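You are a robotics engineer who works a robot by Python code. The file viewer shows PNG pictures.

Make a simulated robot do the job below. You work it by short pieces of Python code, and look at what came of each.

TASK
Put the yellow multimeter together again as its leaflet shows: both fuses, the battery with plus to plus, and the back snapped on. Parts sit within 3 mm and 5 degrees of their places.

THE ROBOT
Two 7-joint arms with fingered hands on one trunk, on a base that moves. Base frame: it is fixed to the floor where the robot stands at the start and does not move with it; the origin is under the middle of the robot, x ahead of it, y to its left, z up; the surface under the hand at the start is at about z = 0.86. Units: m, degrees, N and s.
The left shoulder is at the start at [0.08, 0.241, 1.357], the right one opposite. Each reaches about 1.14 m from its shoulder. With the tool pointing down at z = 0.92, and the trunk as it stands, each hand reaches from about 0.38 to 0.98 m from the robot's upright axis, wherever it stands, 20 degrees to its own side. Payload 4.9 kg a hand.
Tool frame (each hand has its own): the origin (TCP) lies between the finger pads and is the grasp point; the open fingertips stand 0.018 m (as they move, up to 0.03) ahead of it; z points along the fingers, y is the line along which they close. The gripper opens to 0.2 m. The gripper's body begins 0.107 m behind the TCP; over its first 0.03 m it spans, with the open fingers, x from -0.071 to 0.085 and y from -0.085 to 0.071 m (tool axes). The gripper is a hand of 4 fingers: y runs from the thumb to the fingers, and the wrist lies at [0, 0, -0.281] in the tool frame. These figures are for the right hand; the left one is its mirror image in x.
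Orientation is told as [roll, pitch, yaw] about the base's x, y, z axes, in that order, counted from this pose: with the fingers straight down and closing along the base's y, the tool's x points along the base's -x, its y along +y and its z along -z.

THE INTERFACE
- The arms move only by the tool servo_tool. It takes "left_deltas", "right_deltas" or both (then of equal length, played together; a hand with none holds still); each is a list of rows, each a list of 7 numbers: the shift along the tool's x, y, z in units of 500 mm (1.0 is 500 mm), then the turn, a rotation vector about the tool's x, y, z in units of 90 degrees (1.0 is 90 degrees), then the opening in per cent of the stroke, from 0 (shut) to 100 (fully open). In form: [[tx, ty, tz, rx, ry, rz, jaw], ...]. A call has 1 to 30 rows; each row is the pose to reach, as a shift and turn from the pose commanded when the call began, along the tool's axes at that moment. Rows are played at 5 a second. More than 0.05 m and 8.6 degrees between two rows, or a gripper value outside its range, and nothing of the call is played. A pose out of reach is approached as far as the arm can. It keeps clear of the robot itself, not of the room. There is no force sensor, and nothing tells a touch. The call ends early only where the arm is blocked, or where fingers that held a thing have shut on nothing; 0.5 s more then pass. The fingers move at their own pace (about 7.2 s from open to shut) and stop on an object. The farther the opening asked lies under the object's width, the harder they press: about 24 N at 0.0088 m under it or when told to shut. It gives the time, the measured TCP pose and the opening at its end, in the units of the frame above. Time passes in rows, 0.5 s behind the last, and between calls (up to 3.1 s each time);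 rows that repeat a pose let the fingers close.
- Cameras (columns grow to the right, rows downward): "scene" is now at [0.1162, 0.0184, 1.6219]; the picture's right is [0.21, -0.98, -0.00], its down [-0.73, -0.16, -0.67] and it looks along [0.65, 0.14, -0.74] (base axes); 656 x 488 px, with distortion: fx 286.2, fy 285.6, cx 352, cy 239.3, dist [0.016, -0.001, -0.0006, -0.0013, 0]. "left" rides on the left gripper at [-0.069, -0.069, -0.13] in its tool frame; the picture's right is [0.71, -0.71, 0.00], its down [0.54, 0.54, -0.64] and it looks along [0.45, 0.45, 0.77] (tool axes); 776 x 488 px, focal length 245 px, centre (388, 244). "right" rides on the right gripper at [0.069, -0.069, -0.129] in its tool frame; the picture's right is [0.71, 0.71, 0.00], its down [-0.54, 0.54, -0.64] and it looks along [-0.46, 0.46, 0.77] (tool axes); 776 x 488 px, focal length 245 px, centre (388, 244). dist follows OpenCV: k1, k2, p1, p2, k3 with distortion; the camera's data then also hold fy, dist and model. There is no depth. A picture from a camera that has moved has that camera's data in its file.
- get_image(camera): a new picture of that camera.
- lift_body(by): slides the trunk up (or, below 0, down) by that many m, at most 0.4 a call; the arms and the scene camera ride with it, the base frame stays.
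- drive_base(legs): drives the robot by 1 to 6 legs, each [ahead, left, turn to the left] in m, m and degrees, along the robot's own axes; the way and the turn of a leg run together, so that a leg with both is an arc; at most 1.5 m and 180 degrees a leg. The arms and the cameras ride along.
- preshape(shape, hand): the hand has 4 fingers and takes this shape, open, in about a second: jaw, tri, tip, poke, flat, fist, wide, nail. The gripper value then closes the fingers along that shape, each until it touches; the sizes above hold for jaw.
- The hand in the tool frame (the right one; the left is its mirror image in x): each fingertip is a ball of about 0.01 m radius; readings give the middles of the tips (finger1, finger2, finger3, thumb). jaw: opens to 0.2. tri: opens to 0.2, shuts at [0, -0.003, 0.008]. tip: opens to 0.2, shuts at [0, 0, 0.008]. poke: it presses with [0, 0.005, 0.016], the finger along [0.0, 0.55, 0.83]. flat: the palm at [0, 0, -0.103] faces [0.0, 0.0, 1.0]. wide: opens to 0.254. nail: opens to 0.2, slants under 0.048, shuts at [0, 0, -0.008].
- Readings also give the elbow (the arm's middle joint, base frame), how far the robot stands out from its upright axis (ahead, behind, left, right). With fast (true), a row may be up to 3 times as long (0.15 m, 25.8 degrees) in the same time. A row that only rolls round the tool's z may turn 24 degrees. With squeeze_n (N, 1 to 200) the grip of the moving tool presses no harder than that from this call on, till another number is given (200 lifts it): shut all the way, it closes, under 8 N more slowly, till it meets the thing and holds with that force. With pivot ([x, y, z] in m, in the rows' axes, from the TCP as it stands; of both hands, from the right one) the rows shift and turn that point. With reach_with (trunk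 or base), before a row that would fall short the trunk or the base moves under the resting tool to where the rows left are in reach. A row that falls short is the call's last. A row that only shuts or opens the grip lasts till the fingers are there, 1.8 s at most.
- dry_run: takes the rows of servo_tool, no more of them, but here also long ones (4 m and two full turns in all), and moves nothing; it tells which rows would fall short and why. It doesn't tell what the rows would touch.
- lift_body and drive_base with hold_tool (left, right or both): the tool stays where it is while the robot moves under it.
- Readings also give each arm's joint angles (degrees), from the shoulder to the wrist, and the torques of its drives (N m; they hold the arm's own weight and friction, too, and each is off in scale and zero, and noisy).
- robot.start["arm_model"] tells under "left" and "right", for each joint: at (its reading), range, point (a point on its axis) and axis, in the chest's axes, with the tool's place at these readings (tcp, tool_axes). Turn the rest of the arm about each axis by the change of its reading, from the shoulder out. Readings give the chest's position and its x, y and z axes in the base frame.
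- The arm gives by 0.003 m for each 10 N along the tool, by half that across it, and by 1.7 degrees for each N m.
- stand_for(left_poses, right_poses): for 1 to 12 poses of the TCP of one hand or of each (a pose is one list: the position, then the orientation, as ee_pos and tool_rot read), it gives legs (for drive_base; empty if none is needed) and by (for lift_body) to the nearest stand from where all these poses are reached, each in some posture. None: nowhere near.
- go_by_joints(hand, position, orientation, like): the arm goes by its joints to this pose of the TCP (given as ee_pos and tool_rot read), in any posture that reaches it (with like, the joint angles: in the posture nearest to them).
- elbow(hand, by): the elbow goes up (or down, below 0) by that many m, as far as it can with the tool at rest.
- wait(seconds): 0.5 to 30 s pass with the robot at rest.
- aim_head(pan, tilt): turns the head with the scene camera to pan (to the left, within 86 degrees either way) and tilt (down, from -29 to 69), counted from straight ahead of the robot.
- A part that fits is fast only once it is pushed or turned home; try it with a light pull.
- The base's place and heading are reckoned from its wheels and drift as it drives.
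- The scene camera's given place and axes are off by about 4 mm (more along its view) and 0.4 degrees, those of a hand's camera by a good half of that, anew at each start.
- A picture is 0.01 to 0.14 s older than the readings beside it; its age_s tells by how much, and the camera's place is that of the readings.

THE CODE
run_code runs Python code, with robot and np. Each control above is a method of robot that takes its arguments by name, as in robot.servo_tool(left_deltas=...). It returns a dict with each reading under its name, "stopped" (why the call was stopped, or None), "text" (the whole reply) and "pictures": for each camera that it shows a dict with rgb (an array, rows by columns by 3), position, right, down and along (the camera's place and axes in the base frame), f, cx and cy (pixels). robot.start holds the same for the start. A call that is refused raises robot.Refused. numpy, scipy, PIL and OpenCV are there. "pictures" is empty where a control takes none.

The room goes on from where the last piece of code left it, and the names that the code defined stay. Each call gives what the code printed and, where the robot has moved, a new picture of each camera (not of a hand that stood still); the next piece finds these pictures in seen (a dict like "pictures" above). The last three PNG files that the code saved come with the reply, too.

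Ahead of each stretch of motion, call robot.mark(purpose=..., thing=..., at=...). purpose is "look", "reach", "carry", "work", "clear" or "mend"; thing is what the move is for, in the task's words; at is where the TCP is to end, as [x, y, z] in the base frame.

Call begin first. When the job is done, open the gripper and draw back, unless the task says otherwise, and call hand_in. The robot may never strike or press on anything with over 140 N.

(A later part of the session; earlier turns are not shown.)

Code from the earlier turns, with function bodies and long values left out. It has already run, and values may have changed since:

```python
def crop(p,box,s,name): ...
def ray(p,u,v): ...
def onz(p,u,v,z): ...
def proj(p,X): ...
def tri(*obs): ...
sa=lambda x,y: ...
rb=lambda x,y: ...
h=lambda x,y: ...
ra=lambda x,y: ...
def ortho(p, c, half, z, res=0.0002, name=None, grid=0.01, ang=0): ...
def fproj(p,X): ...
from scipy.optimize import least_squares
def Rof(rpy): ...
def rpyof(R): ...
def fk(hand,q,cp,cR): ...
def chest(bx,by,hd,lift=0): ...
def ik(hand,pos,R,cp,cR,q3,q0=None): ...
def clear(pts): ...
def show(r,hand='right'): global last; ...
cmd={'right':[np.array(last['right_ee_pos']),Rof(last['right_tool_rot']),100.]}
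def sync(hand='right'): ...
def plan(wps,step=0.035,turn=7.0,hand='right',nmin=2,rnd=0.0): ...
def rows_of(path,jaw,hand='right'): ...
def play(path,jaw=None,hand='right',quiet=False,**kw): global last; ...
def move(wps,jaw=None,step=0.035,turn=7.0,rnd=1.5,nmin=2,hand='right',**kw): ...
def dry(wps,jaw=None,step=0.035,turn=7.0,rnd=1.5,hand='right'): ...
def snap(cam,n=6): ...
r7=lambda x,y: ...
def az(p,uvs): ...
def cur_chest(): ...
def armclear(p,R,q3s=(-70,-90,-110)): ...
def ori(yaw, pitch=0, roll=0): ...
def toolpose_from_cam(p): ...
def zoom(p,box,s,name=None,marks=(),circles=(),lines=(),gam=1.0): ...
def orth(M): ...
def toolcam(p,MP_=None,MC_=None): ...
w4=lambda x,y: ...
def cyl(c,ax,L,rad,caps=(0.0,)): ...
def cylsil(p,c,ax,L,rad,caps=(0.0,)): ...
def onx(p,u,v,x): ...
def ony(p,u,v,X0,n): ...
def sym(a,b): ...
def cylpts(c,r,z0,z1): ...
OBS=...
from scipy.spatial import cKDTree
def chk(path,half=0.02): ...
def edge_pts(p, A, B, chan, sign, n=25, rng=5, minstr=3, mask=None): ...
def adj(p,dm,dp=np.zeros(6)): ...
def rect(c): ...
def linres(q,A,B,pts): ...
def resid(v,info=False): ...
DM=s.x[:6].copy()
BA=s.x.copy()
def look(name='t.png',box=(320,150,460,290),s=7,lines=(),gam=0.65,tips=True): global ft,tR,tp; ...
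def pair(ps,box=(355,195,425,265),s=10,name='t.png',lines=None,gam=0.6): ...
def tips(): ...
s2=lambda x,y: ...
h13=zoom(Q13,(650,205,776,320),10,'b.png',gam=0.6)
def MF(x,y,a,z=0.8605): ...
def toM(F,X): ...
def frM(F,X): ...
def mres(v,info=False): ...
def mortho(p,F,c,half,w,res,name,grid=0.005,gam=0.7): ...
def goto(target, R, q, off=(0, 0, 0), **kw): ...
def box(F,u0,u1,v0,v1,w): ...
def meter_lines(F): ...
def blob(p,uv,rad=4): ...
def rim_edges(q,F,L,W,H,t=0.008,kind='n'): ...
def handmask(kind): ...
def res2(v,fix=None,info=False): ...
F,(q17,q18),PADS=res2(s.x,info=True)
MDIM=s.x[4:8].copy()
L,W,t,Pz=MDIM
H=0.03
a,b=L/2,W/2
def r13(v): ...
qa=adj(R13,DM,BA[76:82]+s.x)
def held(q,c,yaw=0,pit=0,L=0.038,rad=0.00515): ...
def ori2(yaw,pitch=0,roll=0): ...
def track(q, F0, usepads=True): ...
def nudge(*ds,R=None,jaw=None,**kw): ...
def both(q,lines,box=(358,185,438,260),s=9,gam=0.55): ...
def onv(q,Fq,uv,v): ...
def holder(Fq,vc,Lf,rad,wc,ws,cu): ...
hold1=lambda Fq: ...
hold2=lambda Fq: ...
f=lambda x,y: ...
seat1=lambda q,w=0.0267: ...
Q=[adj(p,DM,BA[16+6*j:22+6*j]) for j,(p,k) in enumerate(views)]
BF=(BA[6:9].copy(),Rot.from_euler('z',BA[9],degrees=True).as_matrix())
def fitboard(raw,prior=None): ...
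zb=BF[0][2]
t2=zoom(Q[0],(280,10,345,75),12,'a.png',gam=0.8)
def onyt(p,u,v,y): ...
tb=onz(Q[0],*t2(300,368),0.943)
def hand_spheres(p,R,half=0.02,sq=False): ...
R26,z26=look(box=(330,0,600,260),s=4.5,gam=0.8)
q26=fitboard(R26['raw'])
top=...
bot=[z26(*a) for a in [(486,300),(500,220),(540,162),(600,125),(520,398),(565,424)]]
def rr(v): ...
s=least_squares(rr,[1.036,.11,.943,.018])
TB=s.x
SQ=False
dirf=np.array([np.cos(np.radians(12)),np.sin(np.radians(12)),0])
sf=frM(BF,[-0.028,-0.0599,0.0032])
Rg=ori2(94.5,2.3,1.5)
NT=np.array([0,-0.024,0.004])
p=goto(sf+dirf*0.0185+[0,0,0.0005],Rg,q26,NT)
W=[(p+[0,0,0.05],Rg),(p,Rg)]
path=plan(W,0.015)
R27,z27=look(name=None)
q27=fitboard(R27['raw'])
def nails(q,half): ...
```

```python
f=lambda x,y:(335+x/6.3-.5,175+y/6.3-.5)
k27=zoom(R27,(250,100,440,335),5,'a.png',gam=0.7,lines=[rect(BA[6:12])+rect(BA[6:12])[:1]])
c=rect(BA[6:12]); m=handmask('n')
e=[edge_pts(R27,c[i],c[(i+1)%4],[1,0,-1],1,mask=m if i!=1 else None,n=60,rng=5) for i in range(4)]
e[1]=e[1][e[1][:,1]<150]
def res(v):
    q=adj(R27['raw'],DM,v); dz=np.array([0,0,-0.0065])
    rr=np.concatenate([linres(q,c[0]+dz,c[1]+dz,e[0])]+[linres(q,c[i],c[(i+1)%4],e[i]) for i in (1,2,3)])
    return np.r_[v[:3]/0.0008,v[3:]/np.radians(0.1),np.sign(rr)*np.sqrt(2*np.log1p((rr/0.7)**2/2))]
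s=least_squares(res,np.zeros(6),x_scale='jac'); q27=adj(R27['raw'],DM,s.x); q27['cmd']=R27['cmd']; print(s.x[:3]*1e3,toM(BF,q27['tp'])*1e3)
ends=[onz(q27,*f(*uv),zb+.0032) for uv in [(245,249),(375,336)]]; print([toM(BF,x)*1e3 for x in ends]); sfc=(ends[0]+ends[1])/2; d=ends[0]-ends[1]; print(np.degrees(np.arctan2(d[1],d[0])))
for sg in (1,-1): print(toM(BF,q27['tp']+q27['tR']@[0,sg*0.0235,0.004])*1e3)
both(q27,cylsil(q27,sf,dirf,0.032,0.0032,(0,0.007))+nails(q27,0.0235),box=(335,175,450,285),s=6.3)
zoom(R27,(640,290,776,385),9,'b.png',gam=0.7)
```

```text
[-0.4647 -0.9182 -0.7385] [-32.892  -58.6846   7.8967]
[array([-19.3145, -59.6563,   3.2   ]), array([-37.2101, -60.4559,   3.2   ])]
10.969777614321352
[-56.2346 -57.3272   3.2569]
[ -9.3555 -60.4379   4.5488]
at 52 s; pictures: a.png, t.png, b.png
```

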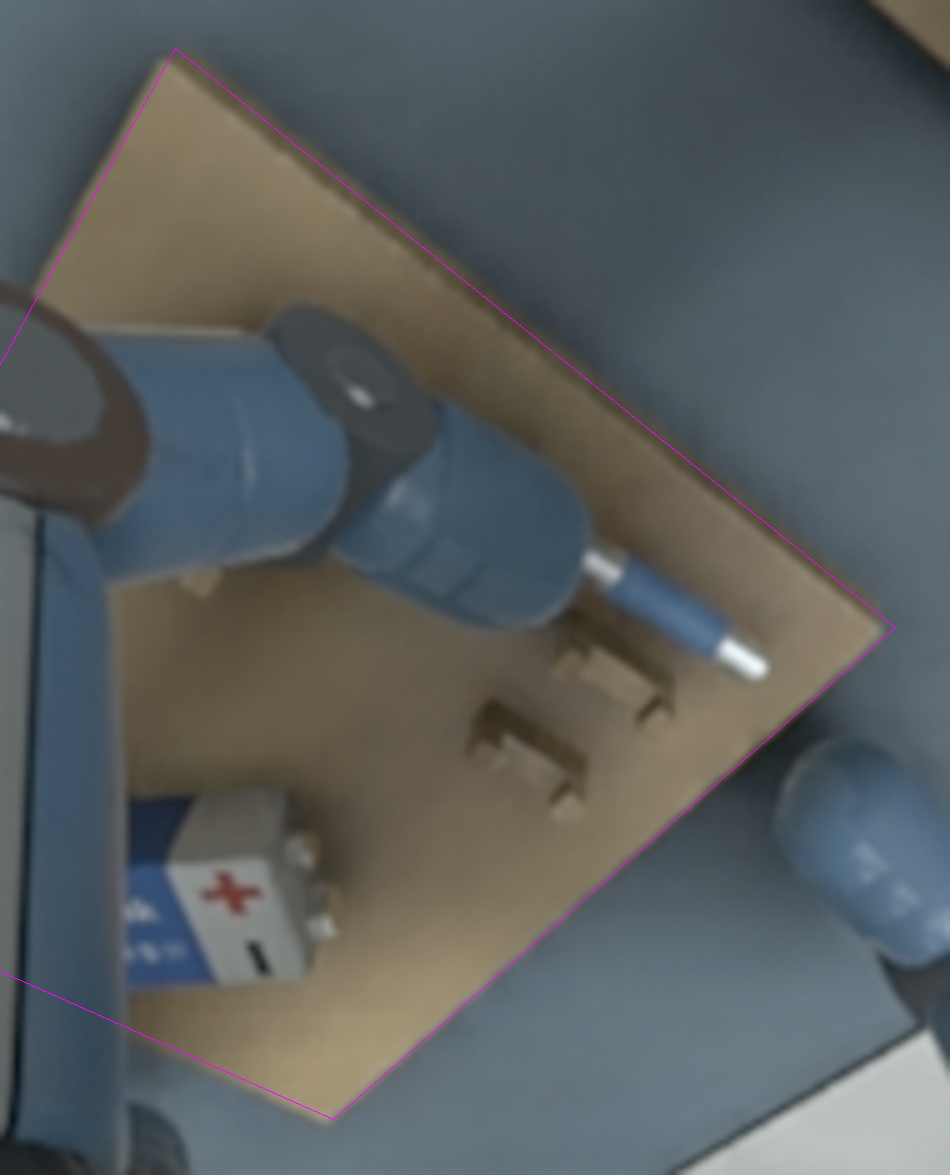

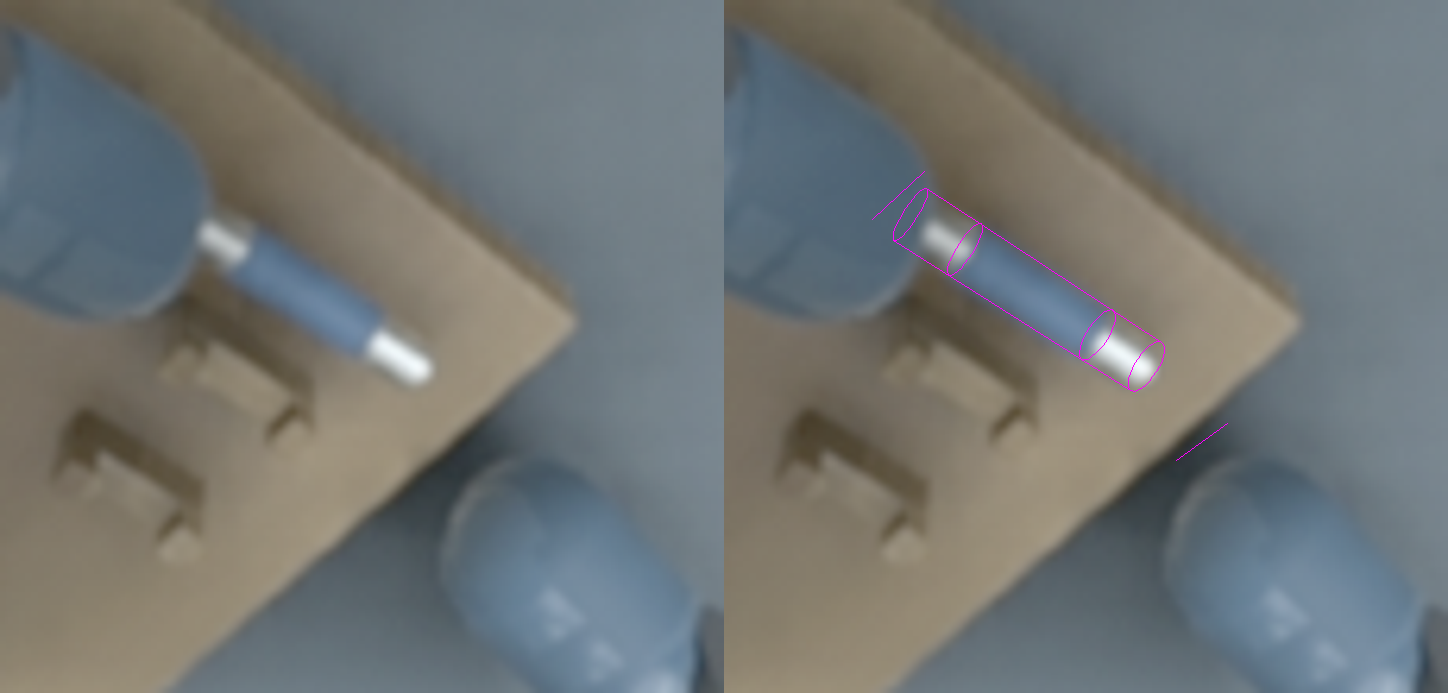

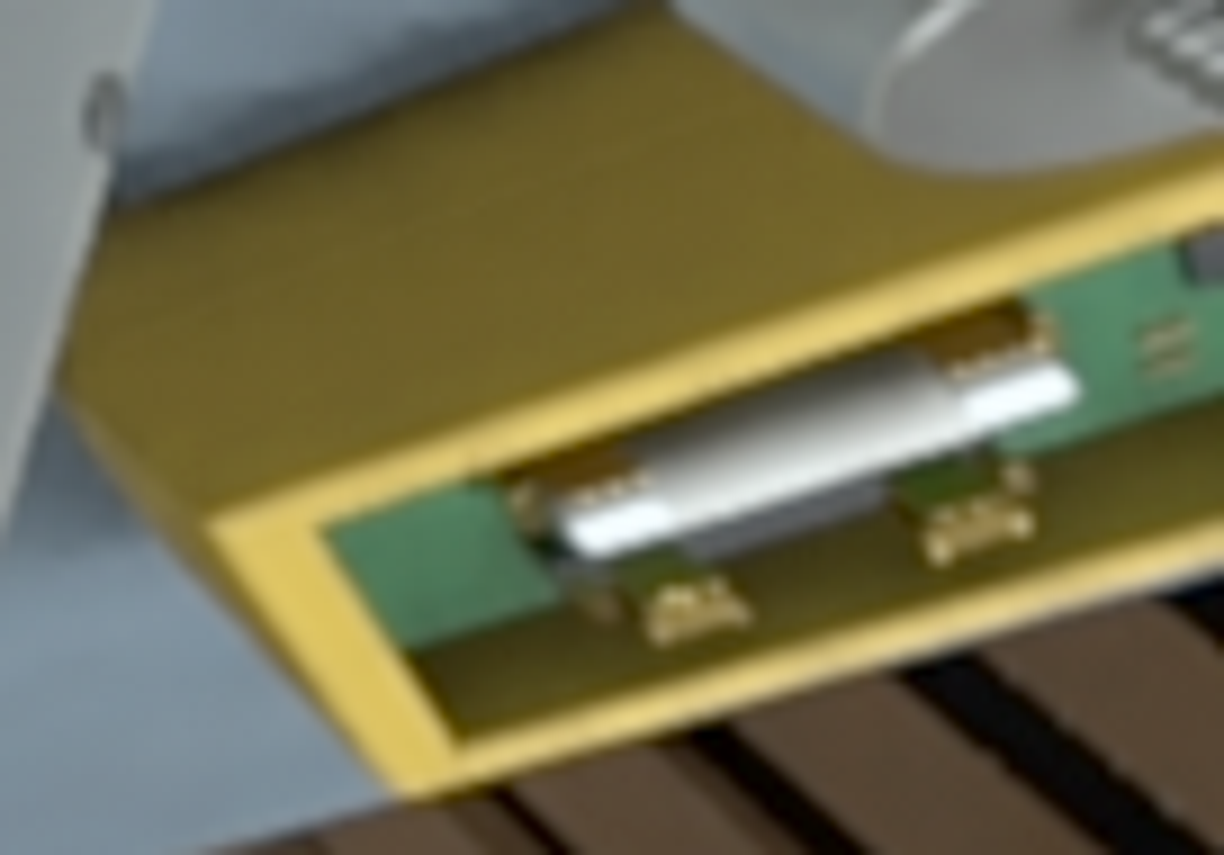

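```python
g27=lambda x,y:(640+x/9-.5,290+y/9-.5)
def r27(v):
    qa=adj(R27['raw'],DM,v)
    pt=lambda q,X,uv:(fproj(q,frM(F,X))[0]-uv)/0.5
    lu=lambda q,y,z,uvs:linres(q,frM(F,[-1,y,z]),frM(F,[1,y,z]),np.array(uvs))/0.3
    return np.concatenate([v[:3]/0.002,v[3:]/np.radians(0.25),pt(qa,[-a,b,H],g27(205,522)),pt(qa,[-a,-b,H],g27(405,803)),pt(qa,[-a+t,b-t,H],g27(322,530)),pt(qa,[-a+t,t-b,H],g27(457,748)),
      lu(qa,t-b,Pz,[g27(412,650),g27(1224,392)]),lu(qa,t-b,H,[g27(1224,522)]),lu(qa,-b,H,[g27(1224,568)]),lu(qa,b,H,[g27(1224,160)]),lu(qa,b-t,H,[g27(1224,222)])])
L,W,t,Pz=MDIM; a,b=L/2,W/2
s=least_squares(r27,np.zeros(6),x_scale='jac'); qs=adj(R27['raw'],DM,s.x); print(s.fun.round(1))
for n,uv,v in [('top L',(600,560),.0175),('top M',(820,480),.0175),('top R',(1060,405),.0175),('clip L',(607,489),.0256),('clip R',(985,360),.0256),('stop R',(1043,335),.019),('F2 clip LF',(685,595),-.0144),('F2 clip RN',(975,535),-.024)]: print(n,onv(qs,F,g27(*uv),v))
for n,uv,v in [('F1 base near edge',(850,622),.0128),('F1 base near edge',(950,597),.0128),('F2 base far edge',(740,775),-.0148),('F2 base near edge',(760,812),-.0236),('F2 base foot',(740,735),-.0148),('F1 RN',(1085,638),.0124)]: print(n,onv(qa,F,h13(*uv),v))
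qs['F']=F
zoom(qs,(680,310,776,375),13,'b.png',gam=0.7,lines=seat1(qs)+hold1(F))
```

```text
[-0.2  0.5 -0.5  0.  -1.1 -0.5  1.2  0.7 -0.9 -0.7 -1.9 -1.7  1.5  2.1
  0.3  0.1 -3.4  3.5 -4.3  4.2]
top L [-69.5774  17.5     33.8018]
top M [-51.2174  17.5     33.0854]
top R [-33.3227  17.5     33.2759]
clip L [-65.4293  25.6     30.9658]
clip R [-35.8595  25.6     30.7123]
stop R [-29.6703  19.      28.0478]
F2 clip LF [-62.4298 -14.4     28.8491]
F2 clip RN [-38.5352 -24.      28.4022]
F1 base near edge [-46.2626  12.8     23.157 ]
F1 base near edge [-39.1842  12.8     23.4851]
F2 base far edge [-49.1706 -14.8     22.4314]
F2 base near edge [-46.3294 -23.6     22.8354]
F2 base foot [-46.011  -14.8     18.3985]
F1 RN [-35.3406  12.4     30.5936]
at 52 s; pictures: b.png
```

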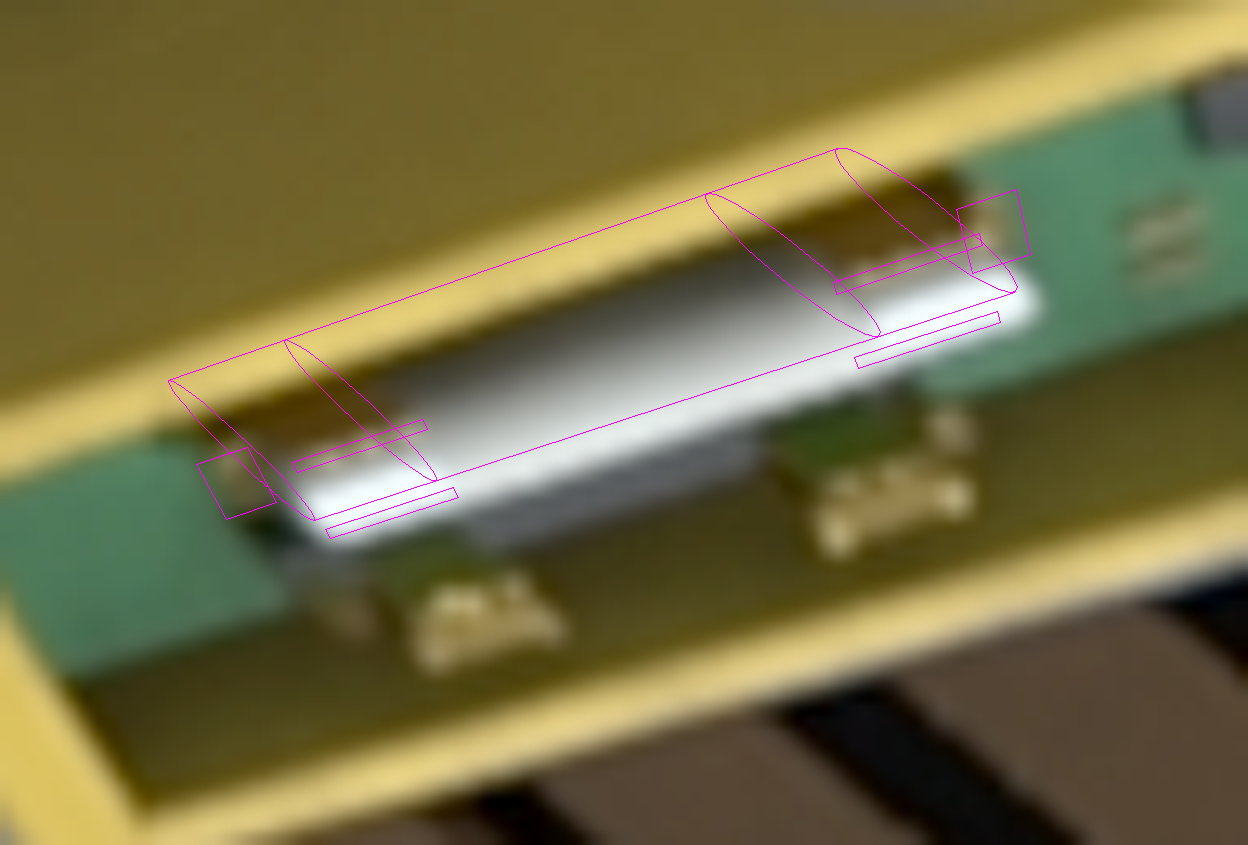

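```python
top=[(555,92),(562,45),(583,0),(572,126),(603,136),(650,121),(700,80),(735,35),(751,0)]
s=least_squares(lambda v:[np.linalg.norm(onz(q27,*u,v[2])[:2]-v[:2])-0.0177 for u in top],[1.035,.112,.95]); print(s.x,s.fun*1e3,'in tool',q27['tR'].T@(s.x-q27['tp']))
Rg=ori2(97.3,2.0,1.0); p=goto(frM(BF,[-0.0378,-0.0605,0.0077]),Rg,q27)
print('new tube in tool',Rg.T@(s.x-frM(BF,[-0.0378,-0.0605,0.0077])))
if (Rg.T@(s.x-frM(BF,[-0.0378,-0.0605,0.0077])))[1]<-0.0305:
    r=play([((p+cmd['right'][0])/2,ori2(95.5,2.2,1.3)),(p,Rg)],jaw=22)
    R28,z28=look(name=None)
    def fitboard2(R_):
        c=rect(BA[6:12]); m=handmask('n')
        e=[edge_pts(R_,c[i],c[(i+1)%4],[1,0,-1],1,mask=m if i!=1 else None,n=60,rng=5) for i in range(4)]; e[1]=e[1][e[1][:,1]<150]
        def res(v):
            q=adj(R_['raw'],DM,v); dz=np.array([0,0,-0.0065])
            rr=np.concatenate([linres(q,c[0]+dz,c[1]+dz,e[0])]+[linres(q,c[i],c[(i+1)%4],e[i]) for i in (1,2,3)])
            return np.r_[v[:3]/0.0008,v[3:]/np.radians(0.1),np.sign(rr)*np.sqrt(2*np.log1p((rr/0.7)**2/2))]
        s=least_squares(res,np.zeros(6),x_scale='jac'); q=adj(R_['raw'],DM,s.x); q['cmd']=R_['cmd']; print(toM(BF,q['tp'])*1e3); return q
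    q28=fitboard2(R28)
    for sg in (1,-1): print(toM(BF,q28['tp']+q28['tR']@[0,sg*0.0235,0.004])*1e3)
    both(q28,cylsil(q28,sf,dirf,0.032,0.0032,(0,0.007))+nails(q28,0.0235),box=(335,175,450,285),s=6.3)
```

```text
[1.0347 0.1103 0.9491] [-0.0007 -0.0796  0.0704 -0.0897  0.1311  0.0887 -0.2309  0.0788  0.0259] in tool [ 0.1074 -0.032  -0.0676]
new tube in tool [ 0.106  -0.0312 -0.0696]
t 53.4 stopped None
  ee_pos [0.9913, 0.2099, 0.8751]
  tool_rot [-0.9, 2.1, 97.4]
  width 0.0425
  fingertips [[0.1454, 0.0007, -0.0135], [0.0004, 0.0317, -0.0079], [-0.1462, 0.0003, -0.0128], [-0.0001, -0.0315, -0.008]]
  joint angles [21.3, 89.6, -118.4, 66.5, 99.5, -65.3, -114.1]
  joint torques [0.07, 41.04, 13.06, -2.94, -0.46, -0.07, 0.0]
  elbow [0.8291, -0.1301, 1.332]
  base [0.2022, -0.0611, 29.7] chest [0.209, -0.0553, 1.3568]
cam tcp [0.9922 0.2091 0.8745] [-0.9058  2.2066 97.4074] cmd [0.9924 0.209  0.8748] [-1.   2.  97.3]
[-37.4982 -60.8878   7.6772]
[-60.9331 -60.6136   3.3204]
[-13.9465 -61.471    4.0407]
at 53 s; pictures: scene, right, t.png
```

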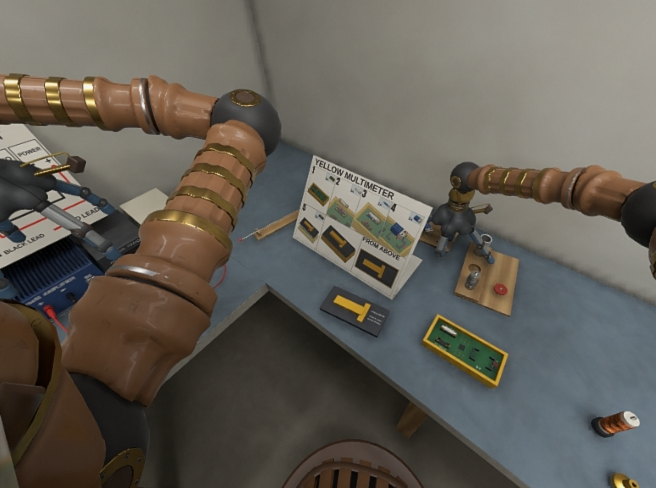

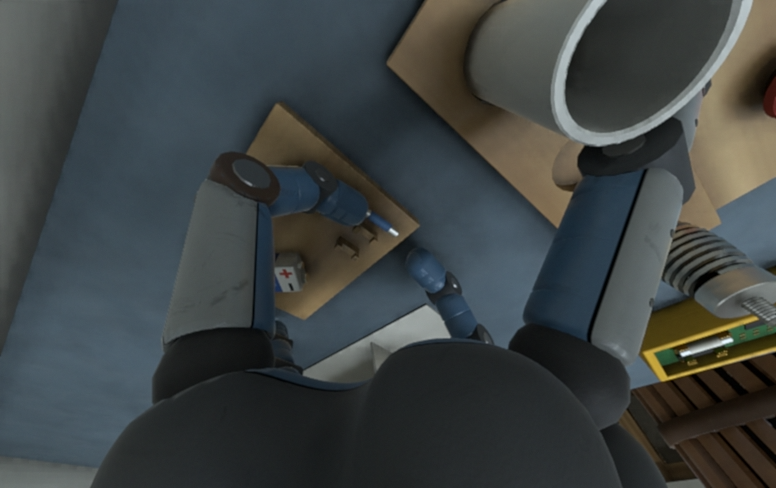

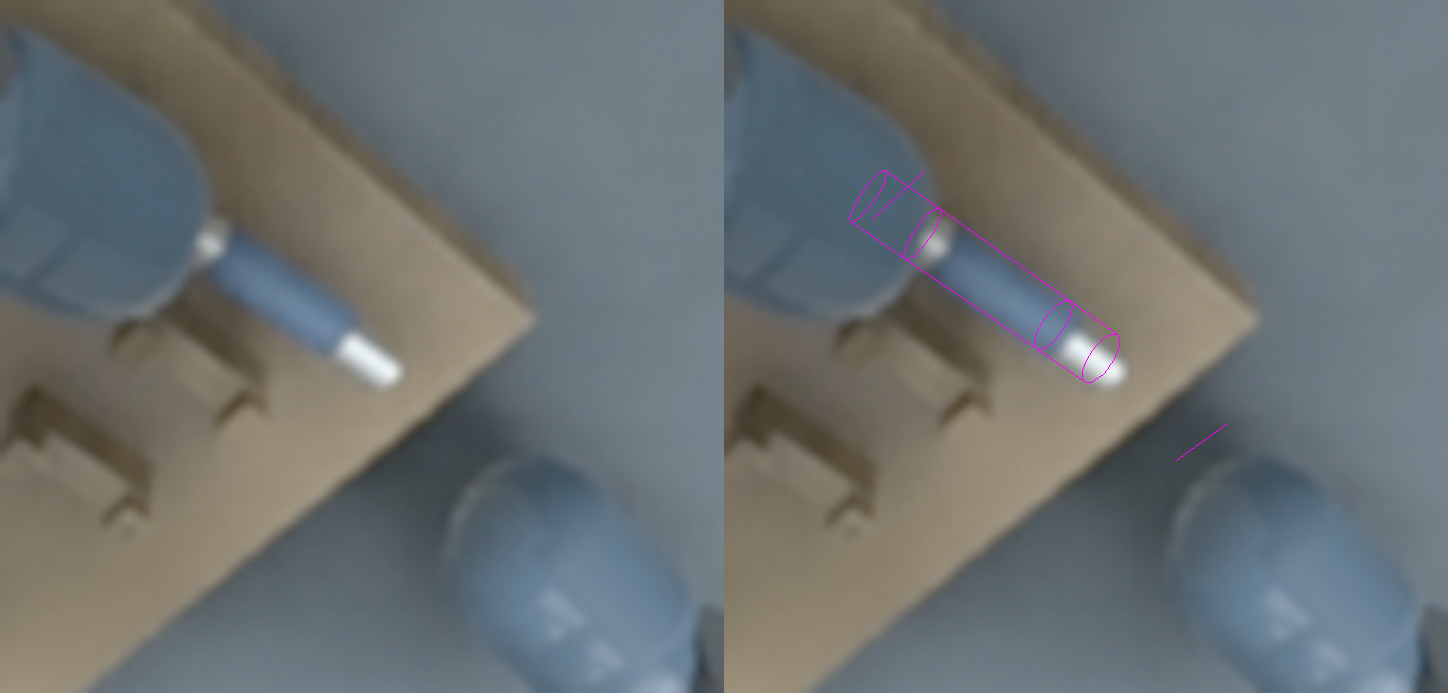

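```python
p=cmd['right'][0]+BF[1]@[-0.001,0.0006,0]
r=play([(p,Rg),(p,Rg),(p+[-0.0005,0,0.003],Rg),(p+[-0.003,0,0.010],Rg)],jaw=[22,0,0,0],squeeze_n=4)
R29,z29=look(name=None); q29=fitboard2(R29)
def heldS(q,c,yaw=0,pit=0): return cylsil(q,q['tp']+q['tR']@np.array(c),q['tR']@[np.radians(yaw),1,np.radians(pit)],0.032,0.0032,(0,0.007))
both(q29,heldS(q29,[0,0,0.0045])+nails(q29,0.016),box=(345,185,435,275),s=8)
```

```text
t 56.4 stopped None
  ee_pos [0.9877, 0.2095, 0.8861]
  tool_rot [-1.0, 2.2, 97.3]
  width 0.0001
  fingertips [[0.1383, 0.0001, -0.0058], [-0.0002, 0.0086, -0.0063], [-0.138, -0.0003, -0.0059], [0.0004, -0.0054, -0.0071]]
  joint angles [21.8, 90.4, -117.9, 68.2, 99.4, -65.8, -113.2]
  joint torques [-0.62, 39.85, 13.24, -3.08, -0.3, -0.01, 0.05]
  elbow [0.8285, -0.133, 1.338]
  base [0.2022, -0.0611, 29.7] chest [0.2088, -0.0553, 1.3568]
cam tcp [0.9878 0.2093 0.8861] [-0.9456  2.2593 97.2781] cmd [0.9883 0.2094 0.8848] [-1.   2.  97.3]
[-41.5345 -60.1159  18.6066]
at 56 s; pictures: scene, right, t.png
```

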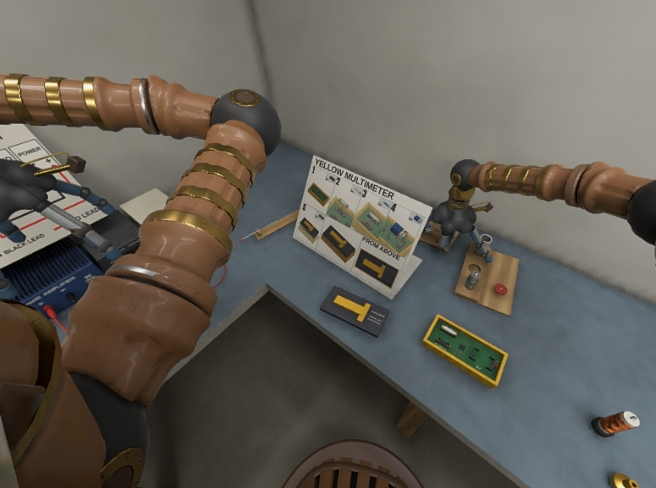

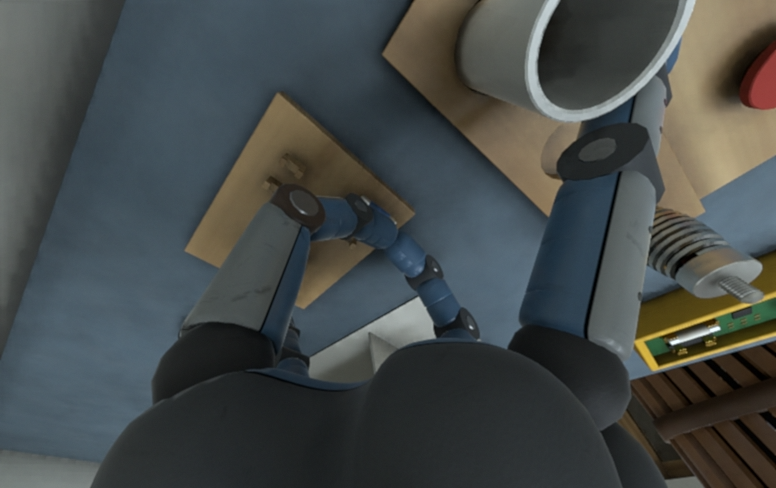

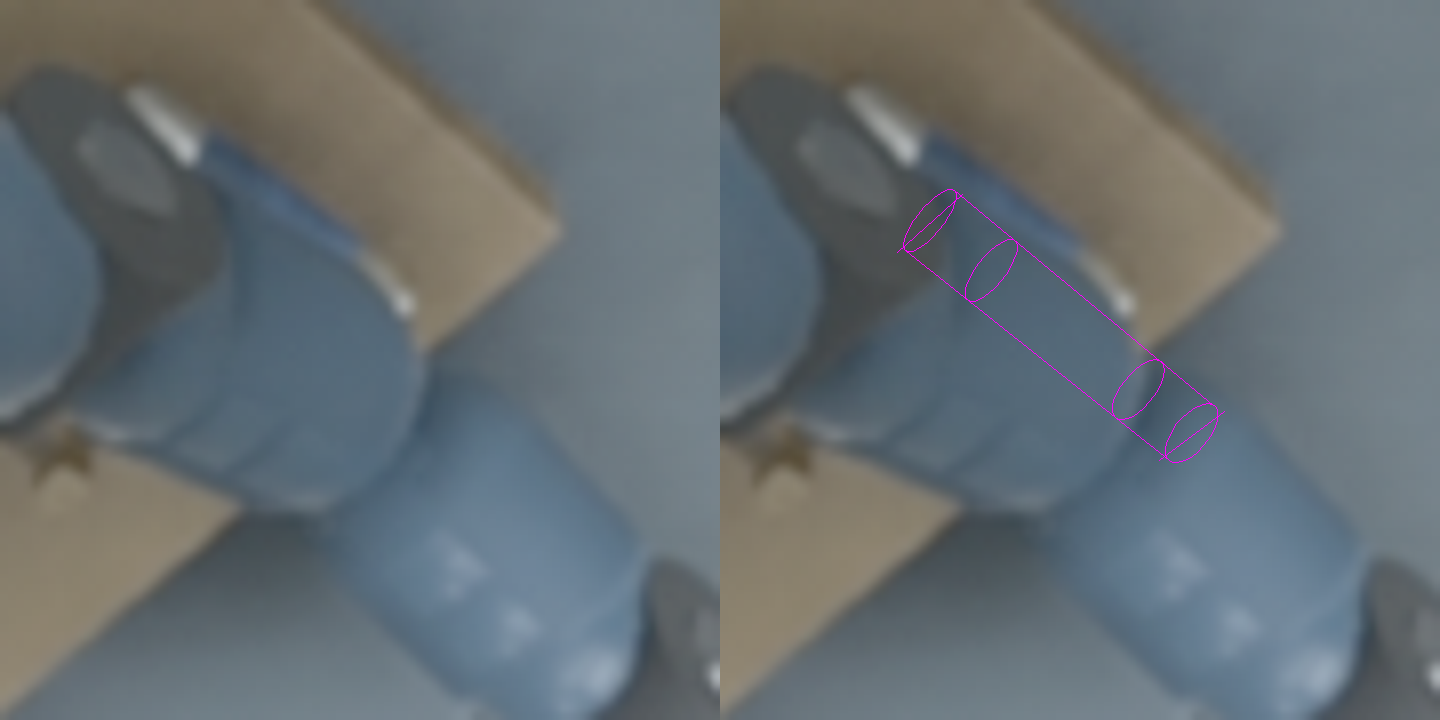

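```python
robot.mark(purpose='mend',thing='small fuse',at=frM(BF,[-0.037,-0.0605,0.005]).tolist())
f8=lambda x,y:(345+x/8-.5,185+y/8-.5)
print([toM(BF,onz(q29,*f8(*uv),zb+.006))*1e3 for uv in [(128,92),(195,163),(412,314)]])
Rg=ori2(96,2.4,1.0); p=goto(frM(BF,[-0.0355,-0.0603,0.012]),Rg,q28)
r=play([(cmd['right'][0].copy(),cmd['right'][1].copy()),(p+[-0.002,0,0.004],Rg),(p,Rg)],jaw=22,squeeze_n=200)
R30,z30=look(name=None); q30=fitboard2(R30)
both(q30,cylsil(q30,sf-0.002*dirf,dirf,0.032,0.0032,(0,0.007)),box=(335,175,450,285),s=6.3)
```

```text
[array([-15.3217, -61.2694,   6.    ]), array([-23.8148, -60.0838,   6.    ]), array([-48.3539, -61.9928,   6.    ])]
t 58.1 stopped None
  ee_pos [0.9928, 0.211, 0.8801]
  tool_rot [-0.8, 2.3, 96.0]
  width 0.0438
  fingertips [[0.1456, -0.0002, -0.0128], [-0.0002, 0.0319, -0.0082], [-0.1432, 0.0001, -0.011], [0.0001, -0.0312, -0.0081]]
  joint angles [21.2, 89.6, -117.7, 66.0, 99.5, -66.2, -113.2]
  joint torques [0.27, 41.22, 12.89, -2.24, -0.29, 0.12, 0.17]
  elbow [0.831, -0.1275, 1.3352]
  base [0.2022, -0.061, 29.7] chest [0.209, -0.0551, 1.3568]
cam tcp [0.9941 0.2107 0.8802] [-0.8674  2.3819 96.0493] cmd [0.9943 0.2098 0.8791] [-1.   2.4 96. ]
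[-35.9594 -59.5673  12.5627]
at 58 s; pictures: scene, right, t.png
```

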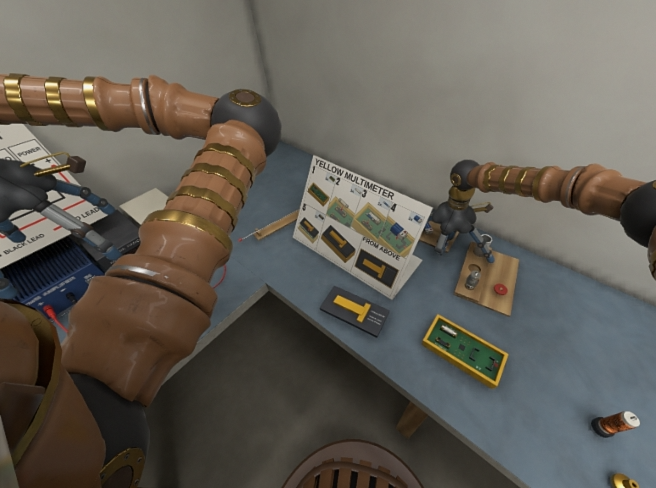

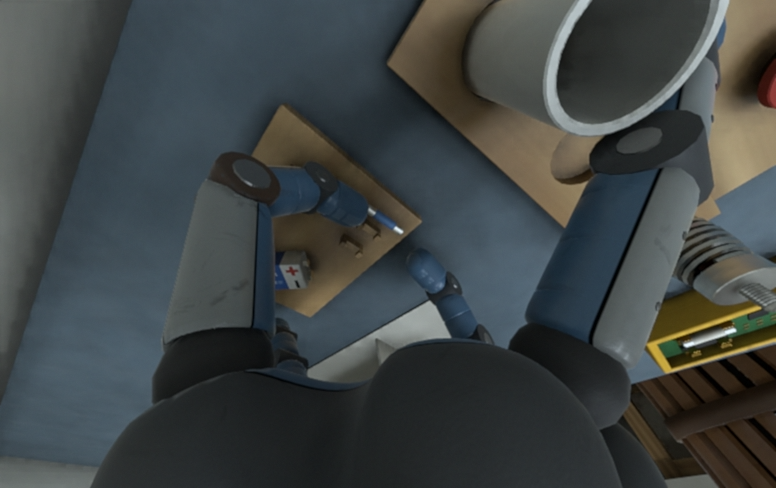

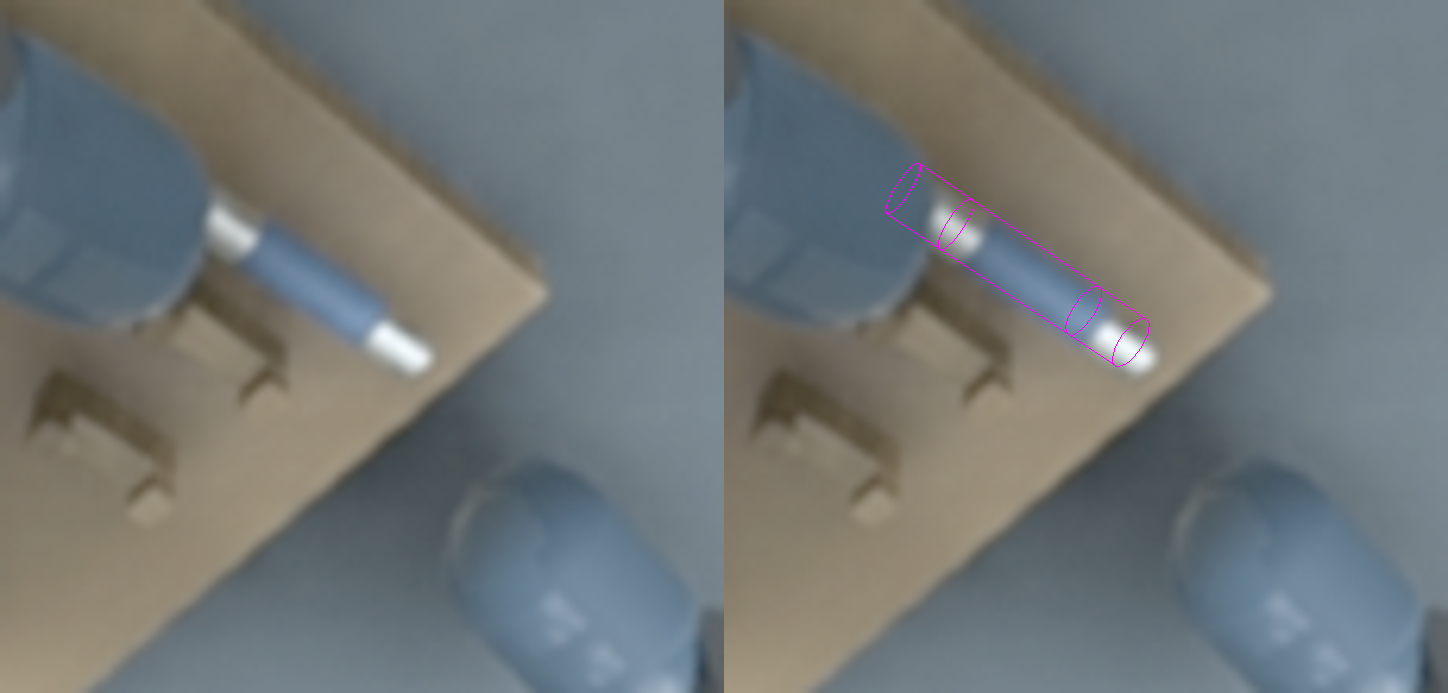

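```python
ends=[onz(q30,*f(*uv),zb+.0032) for uv in [(254,240),(377,326)]]; print([toM(BF,x)*1e3 for x in ends])
Rg=ori2(96.5,2.4,0.8); p=goto(frM(BF,[-0.0362,-0.0606,0.0046]),Rg,q30)
robot.mark(purpose='reach',thing='small fuse',at=frM(BF,[-0.0362,-0.0606,0.0046]).tolist())
r=play([(p+[0,0,0.003],Rg),(p,Rg)],jaw=22)
R31,z31=look(name=None); q31=fitboard2(R31)
both(q31,cylsil(q31,sf-0.0043*dirf,dirf,0.032,0.0032,(0,0.007)),box=(335,175,450,285),s=6.3)
```

```text
[array([-24.0795, -59.5681,   3.2   ]), array([-41.8555, -60.396 ,   3.2   ])]
t 58.9 stopped None
  ee_pos [0.993, 0.2092, 0.8734]
  tool_rot [-0.8, 2.4, 96.7]
  width 0.0438
  fingertips [[0.1456, -0.0002, -0.0128], [-0.0002, 0.0319, -0.0082], [-0.1432, 0.0001, -0.011], [0.0001, -0.0312, -0.0081]]
  joint angles [21.1, 88.8, -117.8, 65.5, 99.1, -66.0, -113.9]
  joint torques [0.65, 40.73, 12.55, -2.87, -0.27, 0.12, 0.1]
  elbow [0.8263, -0.1256, 1.3282]
  base [0.2022, -0.061, 29.7] chest [0.209, -0.0552, 1.3568]
cam tcp [0.9939 0.2097 0.8724] [-0.7967  2.4075 96.5742] cmd [0.9942 0.2088 0.8711] [-0.8  2.4 96.5]
[-35.4639 -61.0264   4.5751]
at 59 s; pictures: scene, right, t.png
```

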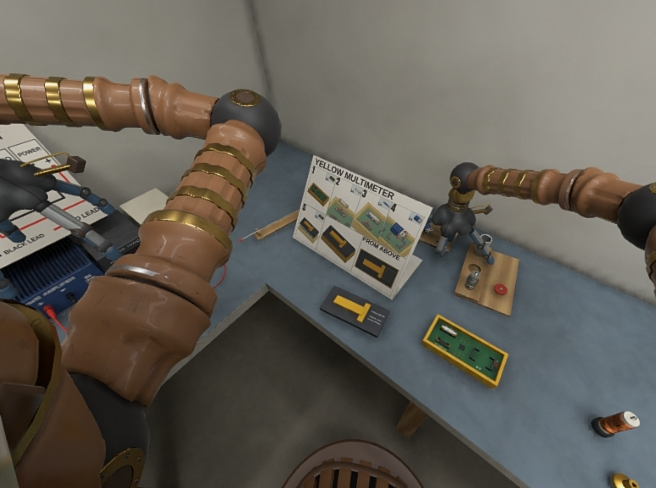

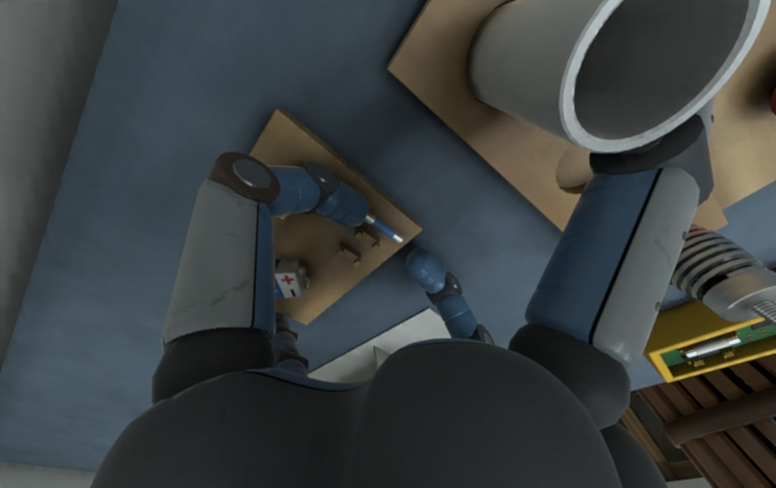

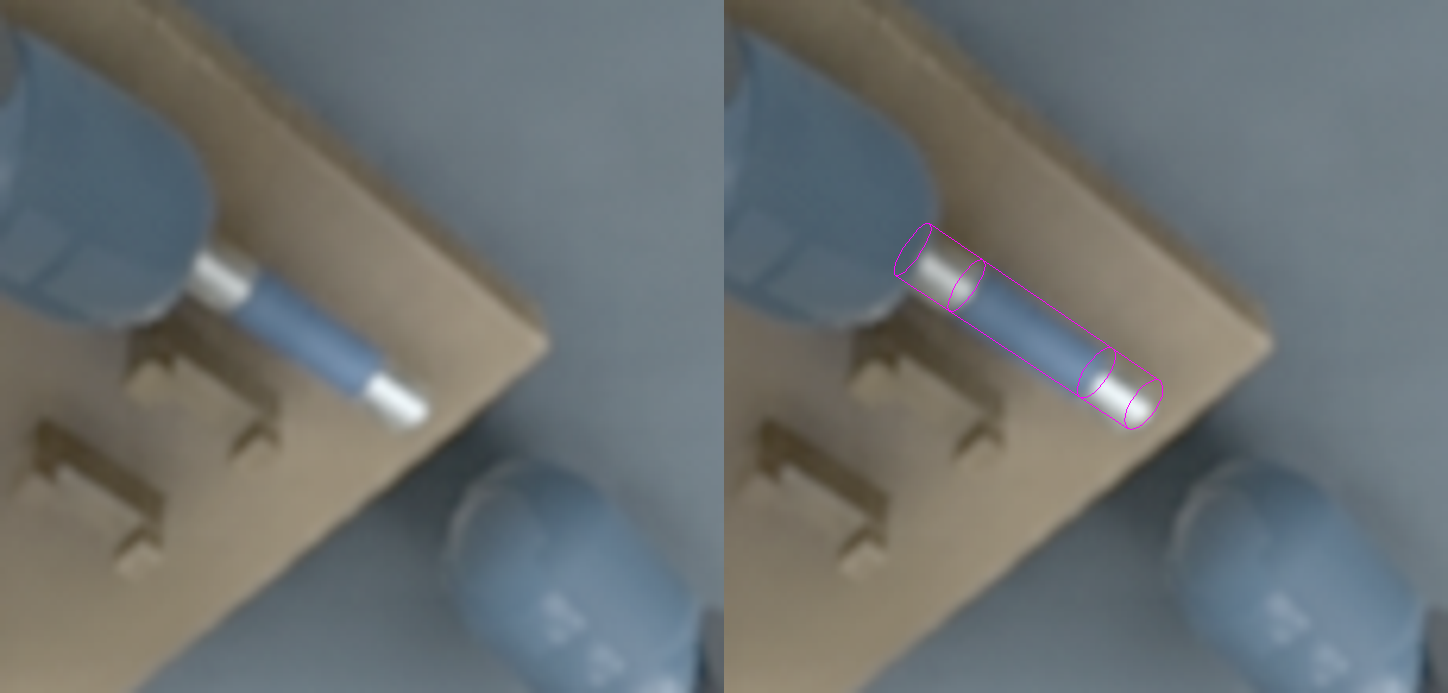

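```python
p=cmd['right'][0]+BF[1]@[-0.001,0.0008,-0.0005]
r=play([(p,Rg),(p,Rg),(p+[-0.0005,0,0.003],Rg),(p+[-0.003,0,0.010],Rg)],jaw=[22,12,12,12],squeeze_n=4)
R32,z32=look(name=None); q32=fitboard2(R32)
both(q32,heldS(q32,[0,0,0.001]),box=(345,185,435,275),s=8)
```

```text
t 60.7 stopped None
  ee_pos [0.9903, 0.21, 0.8814]
  tool_rot [-0.9, 2.4, 96.6]
  width 0.0283
  fingertips [[0.1289, 0.0, -0.0003], [-0.0002, 0.0216, -0.0087], [-0.1332, 0.0005, -0.0038], [-0.0003, -0.0231, -0.0098]]
  joint angles [21.4, 90.5, -118.7, 67.3, 100.3, -65.5, -113.0]
  joint torques [-0.64, 39.96, 13.82, -2.8, -0.21, -0.01, 0.02]
  elbow [0.8264, -0.1288, 1.3415]
  base [0.2022, -0.061, 29.7] chest [0.209, -0.0557, 1.3555]
cam tcp [0.9907 0.2091 0.8816] [-0.9209  2.3151 96.4846] cmd [0.9901 0.2094 0.8806] [-0.8  2.4 96.5]
[-39.8667 -60.8532  14.2603]
at 61 s; pictures: scene, right, t.png
```

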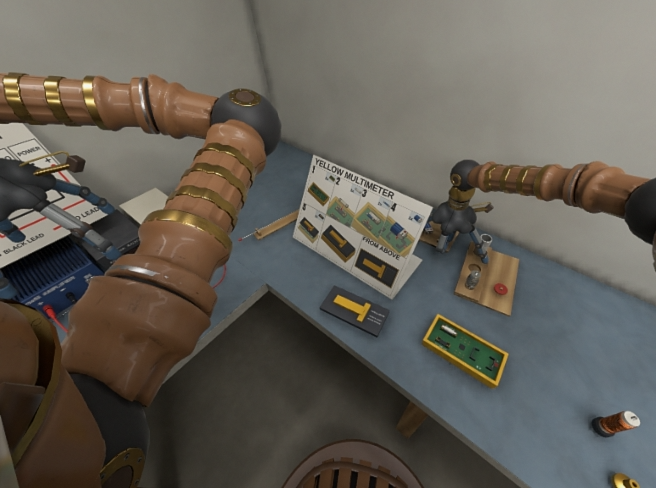

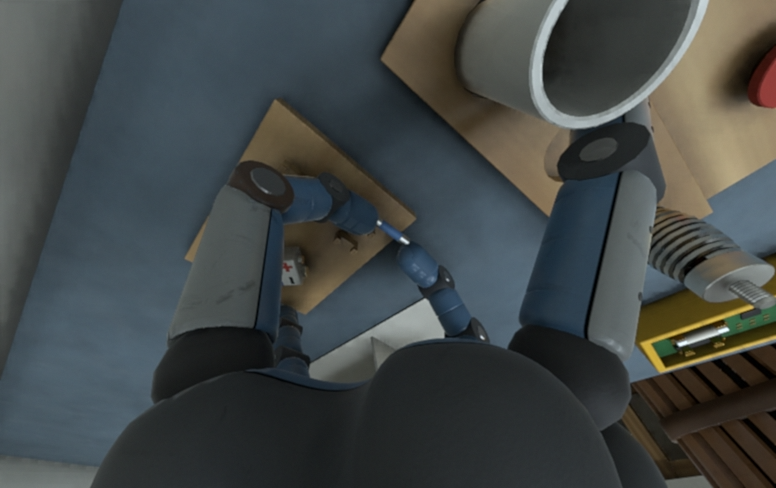

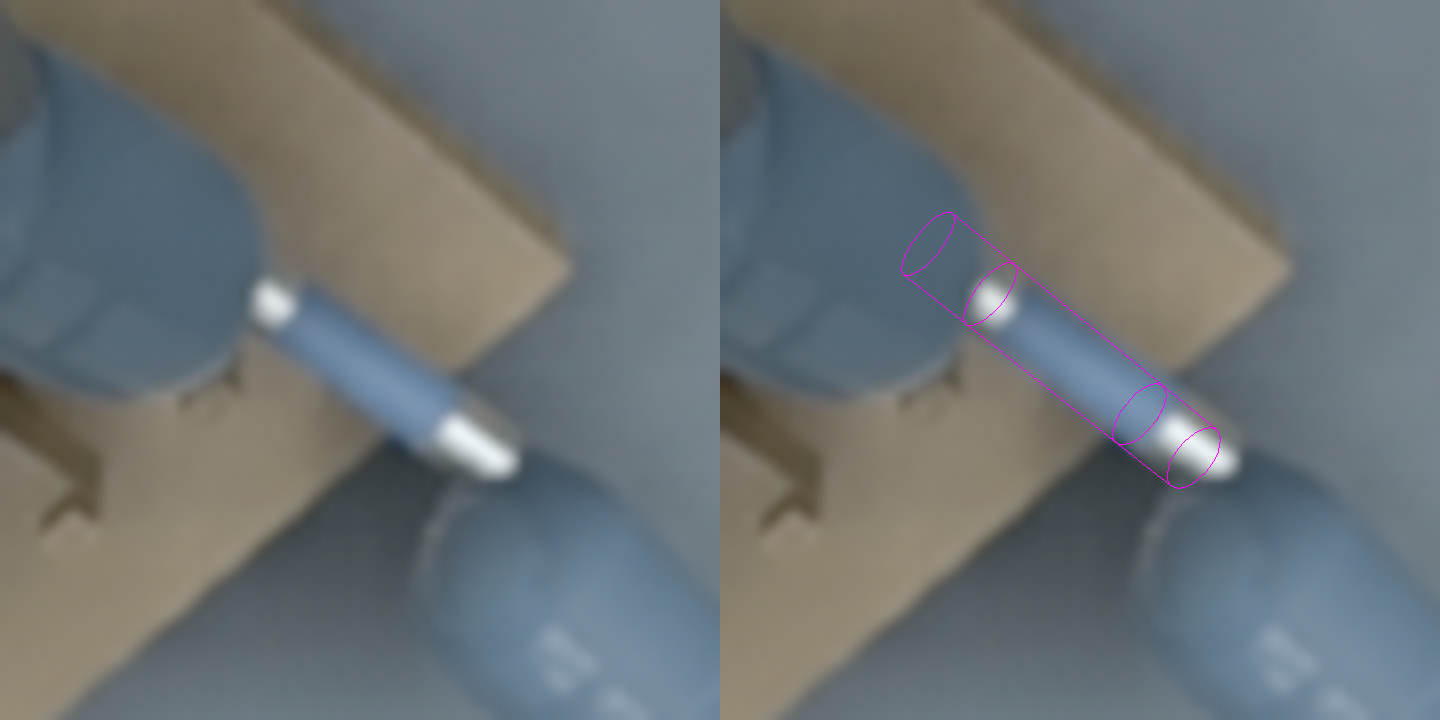

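```python
robot.mark(purpose='carry',thing='small fuse',at=frM(F,[-0.0506,-0.0192,0.027]).tolist())
r=move([([0.987,0.209,0.90],ori2(95,2,0.5))],jaw=12,step=0.008)
R33,z33=look(name=None)
HS=np.array([0.0007,0.0017,0.001])
pair([q32,R33],box=(360,205,425,260),s=11,lines=lambda q:heldS(q,HS,4.5))
SQ=True; Rp=ori2(1.7,0,0)
W=[([0.983,0.205,0.935],ori2(90,1,0)),([0.96,0.15,0.982],ori2(68)),([0.89,0.06,0.982],ori2(38)),([0.76,0.045,0.978],ori2(10)),([0.70,0.043,0.965],Rp),([0.678,0.042,0.925],Rp)]
path=plan(W,0.025,6,rnd=1.2); print(len(path),chk(path,0.023))
for i in (8,14,len(path)-1): armclear(*path[i],(-115,))
armclear(frM(F,[-0.0506,-0.0192,0.02]),Rp,(-120,))
dry(W,step=0.025,turn=6,rnd=1.2)
```

```text
t 61.8 stopped None
  ee_pos [0.9859, 0.2102, 0.9002]
  tool_rot [-0.6, 2.2, 95.1]
  width 0.028
  fingertips [[0.1309, 0.0007, -0.0018], [-0.0002, 0.0216, -0.0087], [-0.1315, 0.0, -0.0023], [-0.0003, -0.0231, -0.0098]]
  joint angles [22.2, 91.8, -117.5, 69.0, 100.7, -66.8, -111.0]
  joint torques [-0.55, 39.04, 12.97, -3.24, -0.18, -0.01, 0.0]
  elbow [0.8295, -0.1357, 1.3506]
  base [0.2022, -0.0611, 29.7] chest [0.209, -0.0557, 1.3555]
cam tcp [0.9863 0.2073 0.9019] [-0.5826  2.2054 95.0994] cmd [0.987 0.209 0.9  ] [-0.5  2.  95. ]
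21 {'face': (0.0611, 3), 'strut': (0.0953, 0), 'mount': (0.0544, 0), 'tube': (0.015, 0), 'plug': (0.0114, 15), 'wall': (0.081, 0)}
[  40.  103. -115.   99.  100.  -64.  -55.] 0.0 elbow [ 0.83 -0.27  1.44] axis clearance 0.208
[  46.  106. -115.  122.   91.  -61.   -4.] 0.0 elbow [ 0.82 -0.31  1.46] axis clearance 0.242
[  45.   92. -115.  133.   74.  -70.   28.] 0.0 elbow [ 0.83 -0.31  1.36] axis clearance 0.275
[  43.   90. -120.  130.   70.  -68.   30.] 0.0 elbow [ 0.84 -0.3   1.33] axis clearance 0.258
every row is in reach
right fingertips at the last pose, as now bent (base frame): [[0.546, 0.038, 0.928], [0.676, 0.064, 0.935], [0.808, 0.046, 0.928], [0.678, 0.019, 0.935]]
at 62 s; pictures: scene, right, t.png
```

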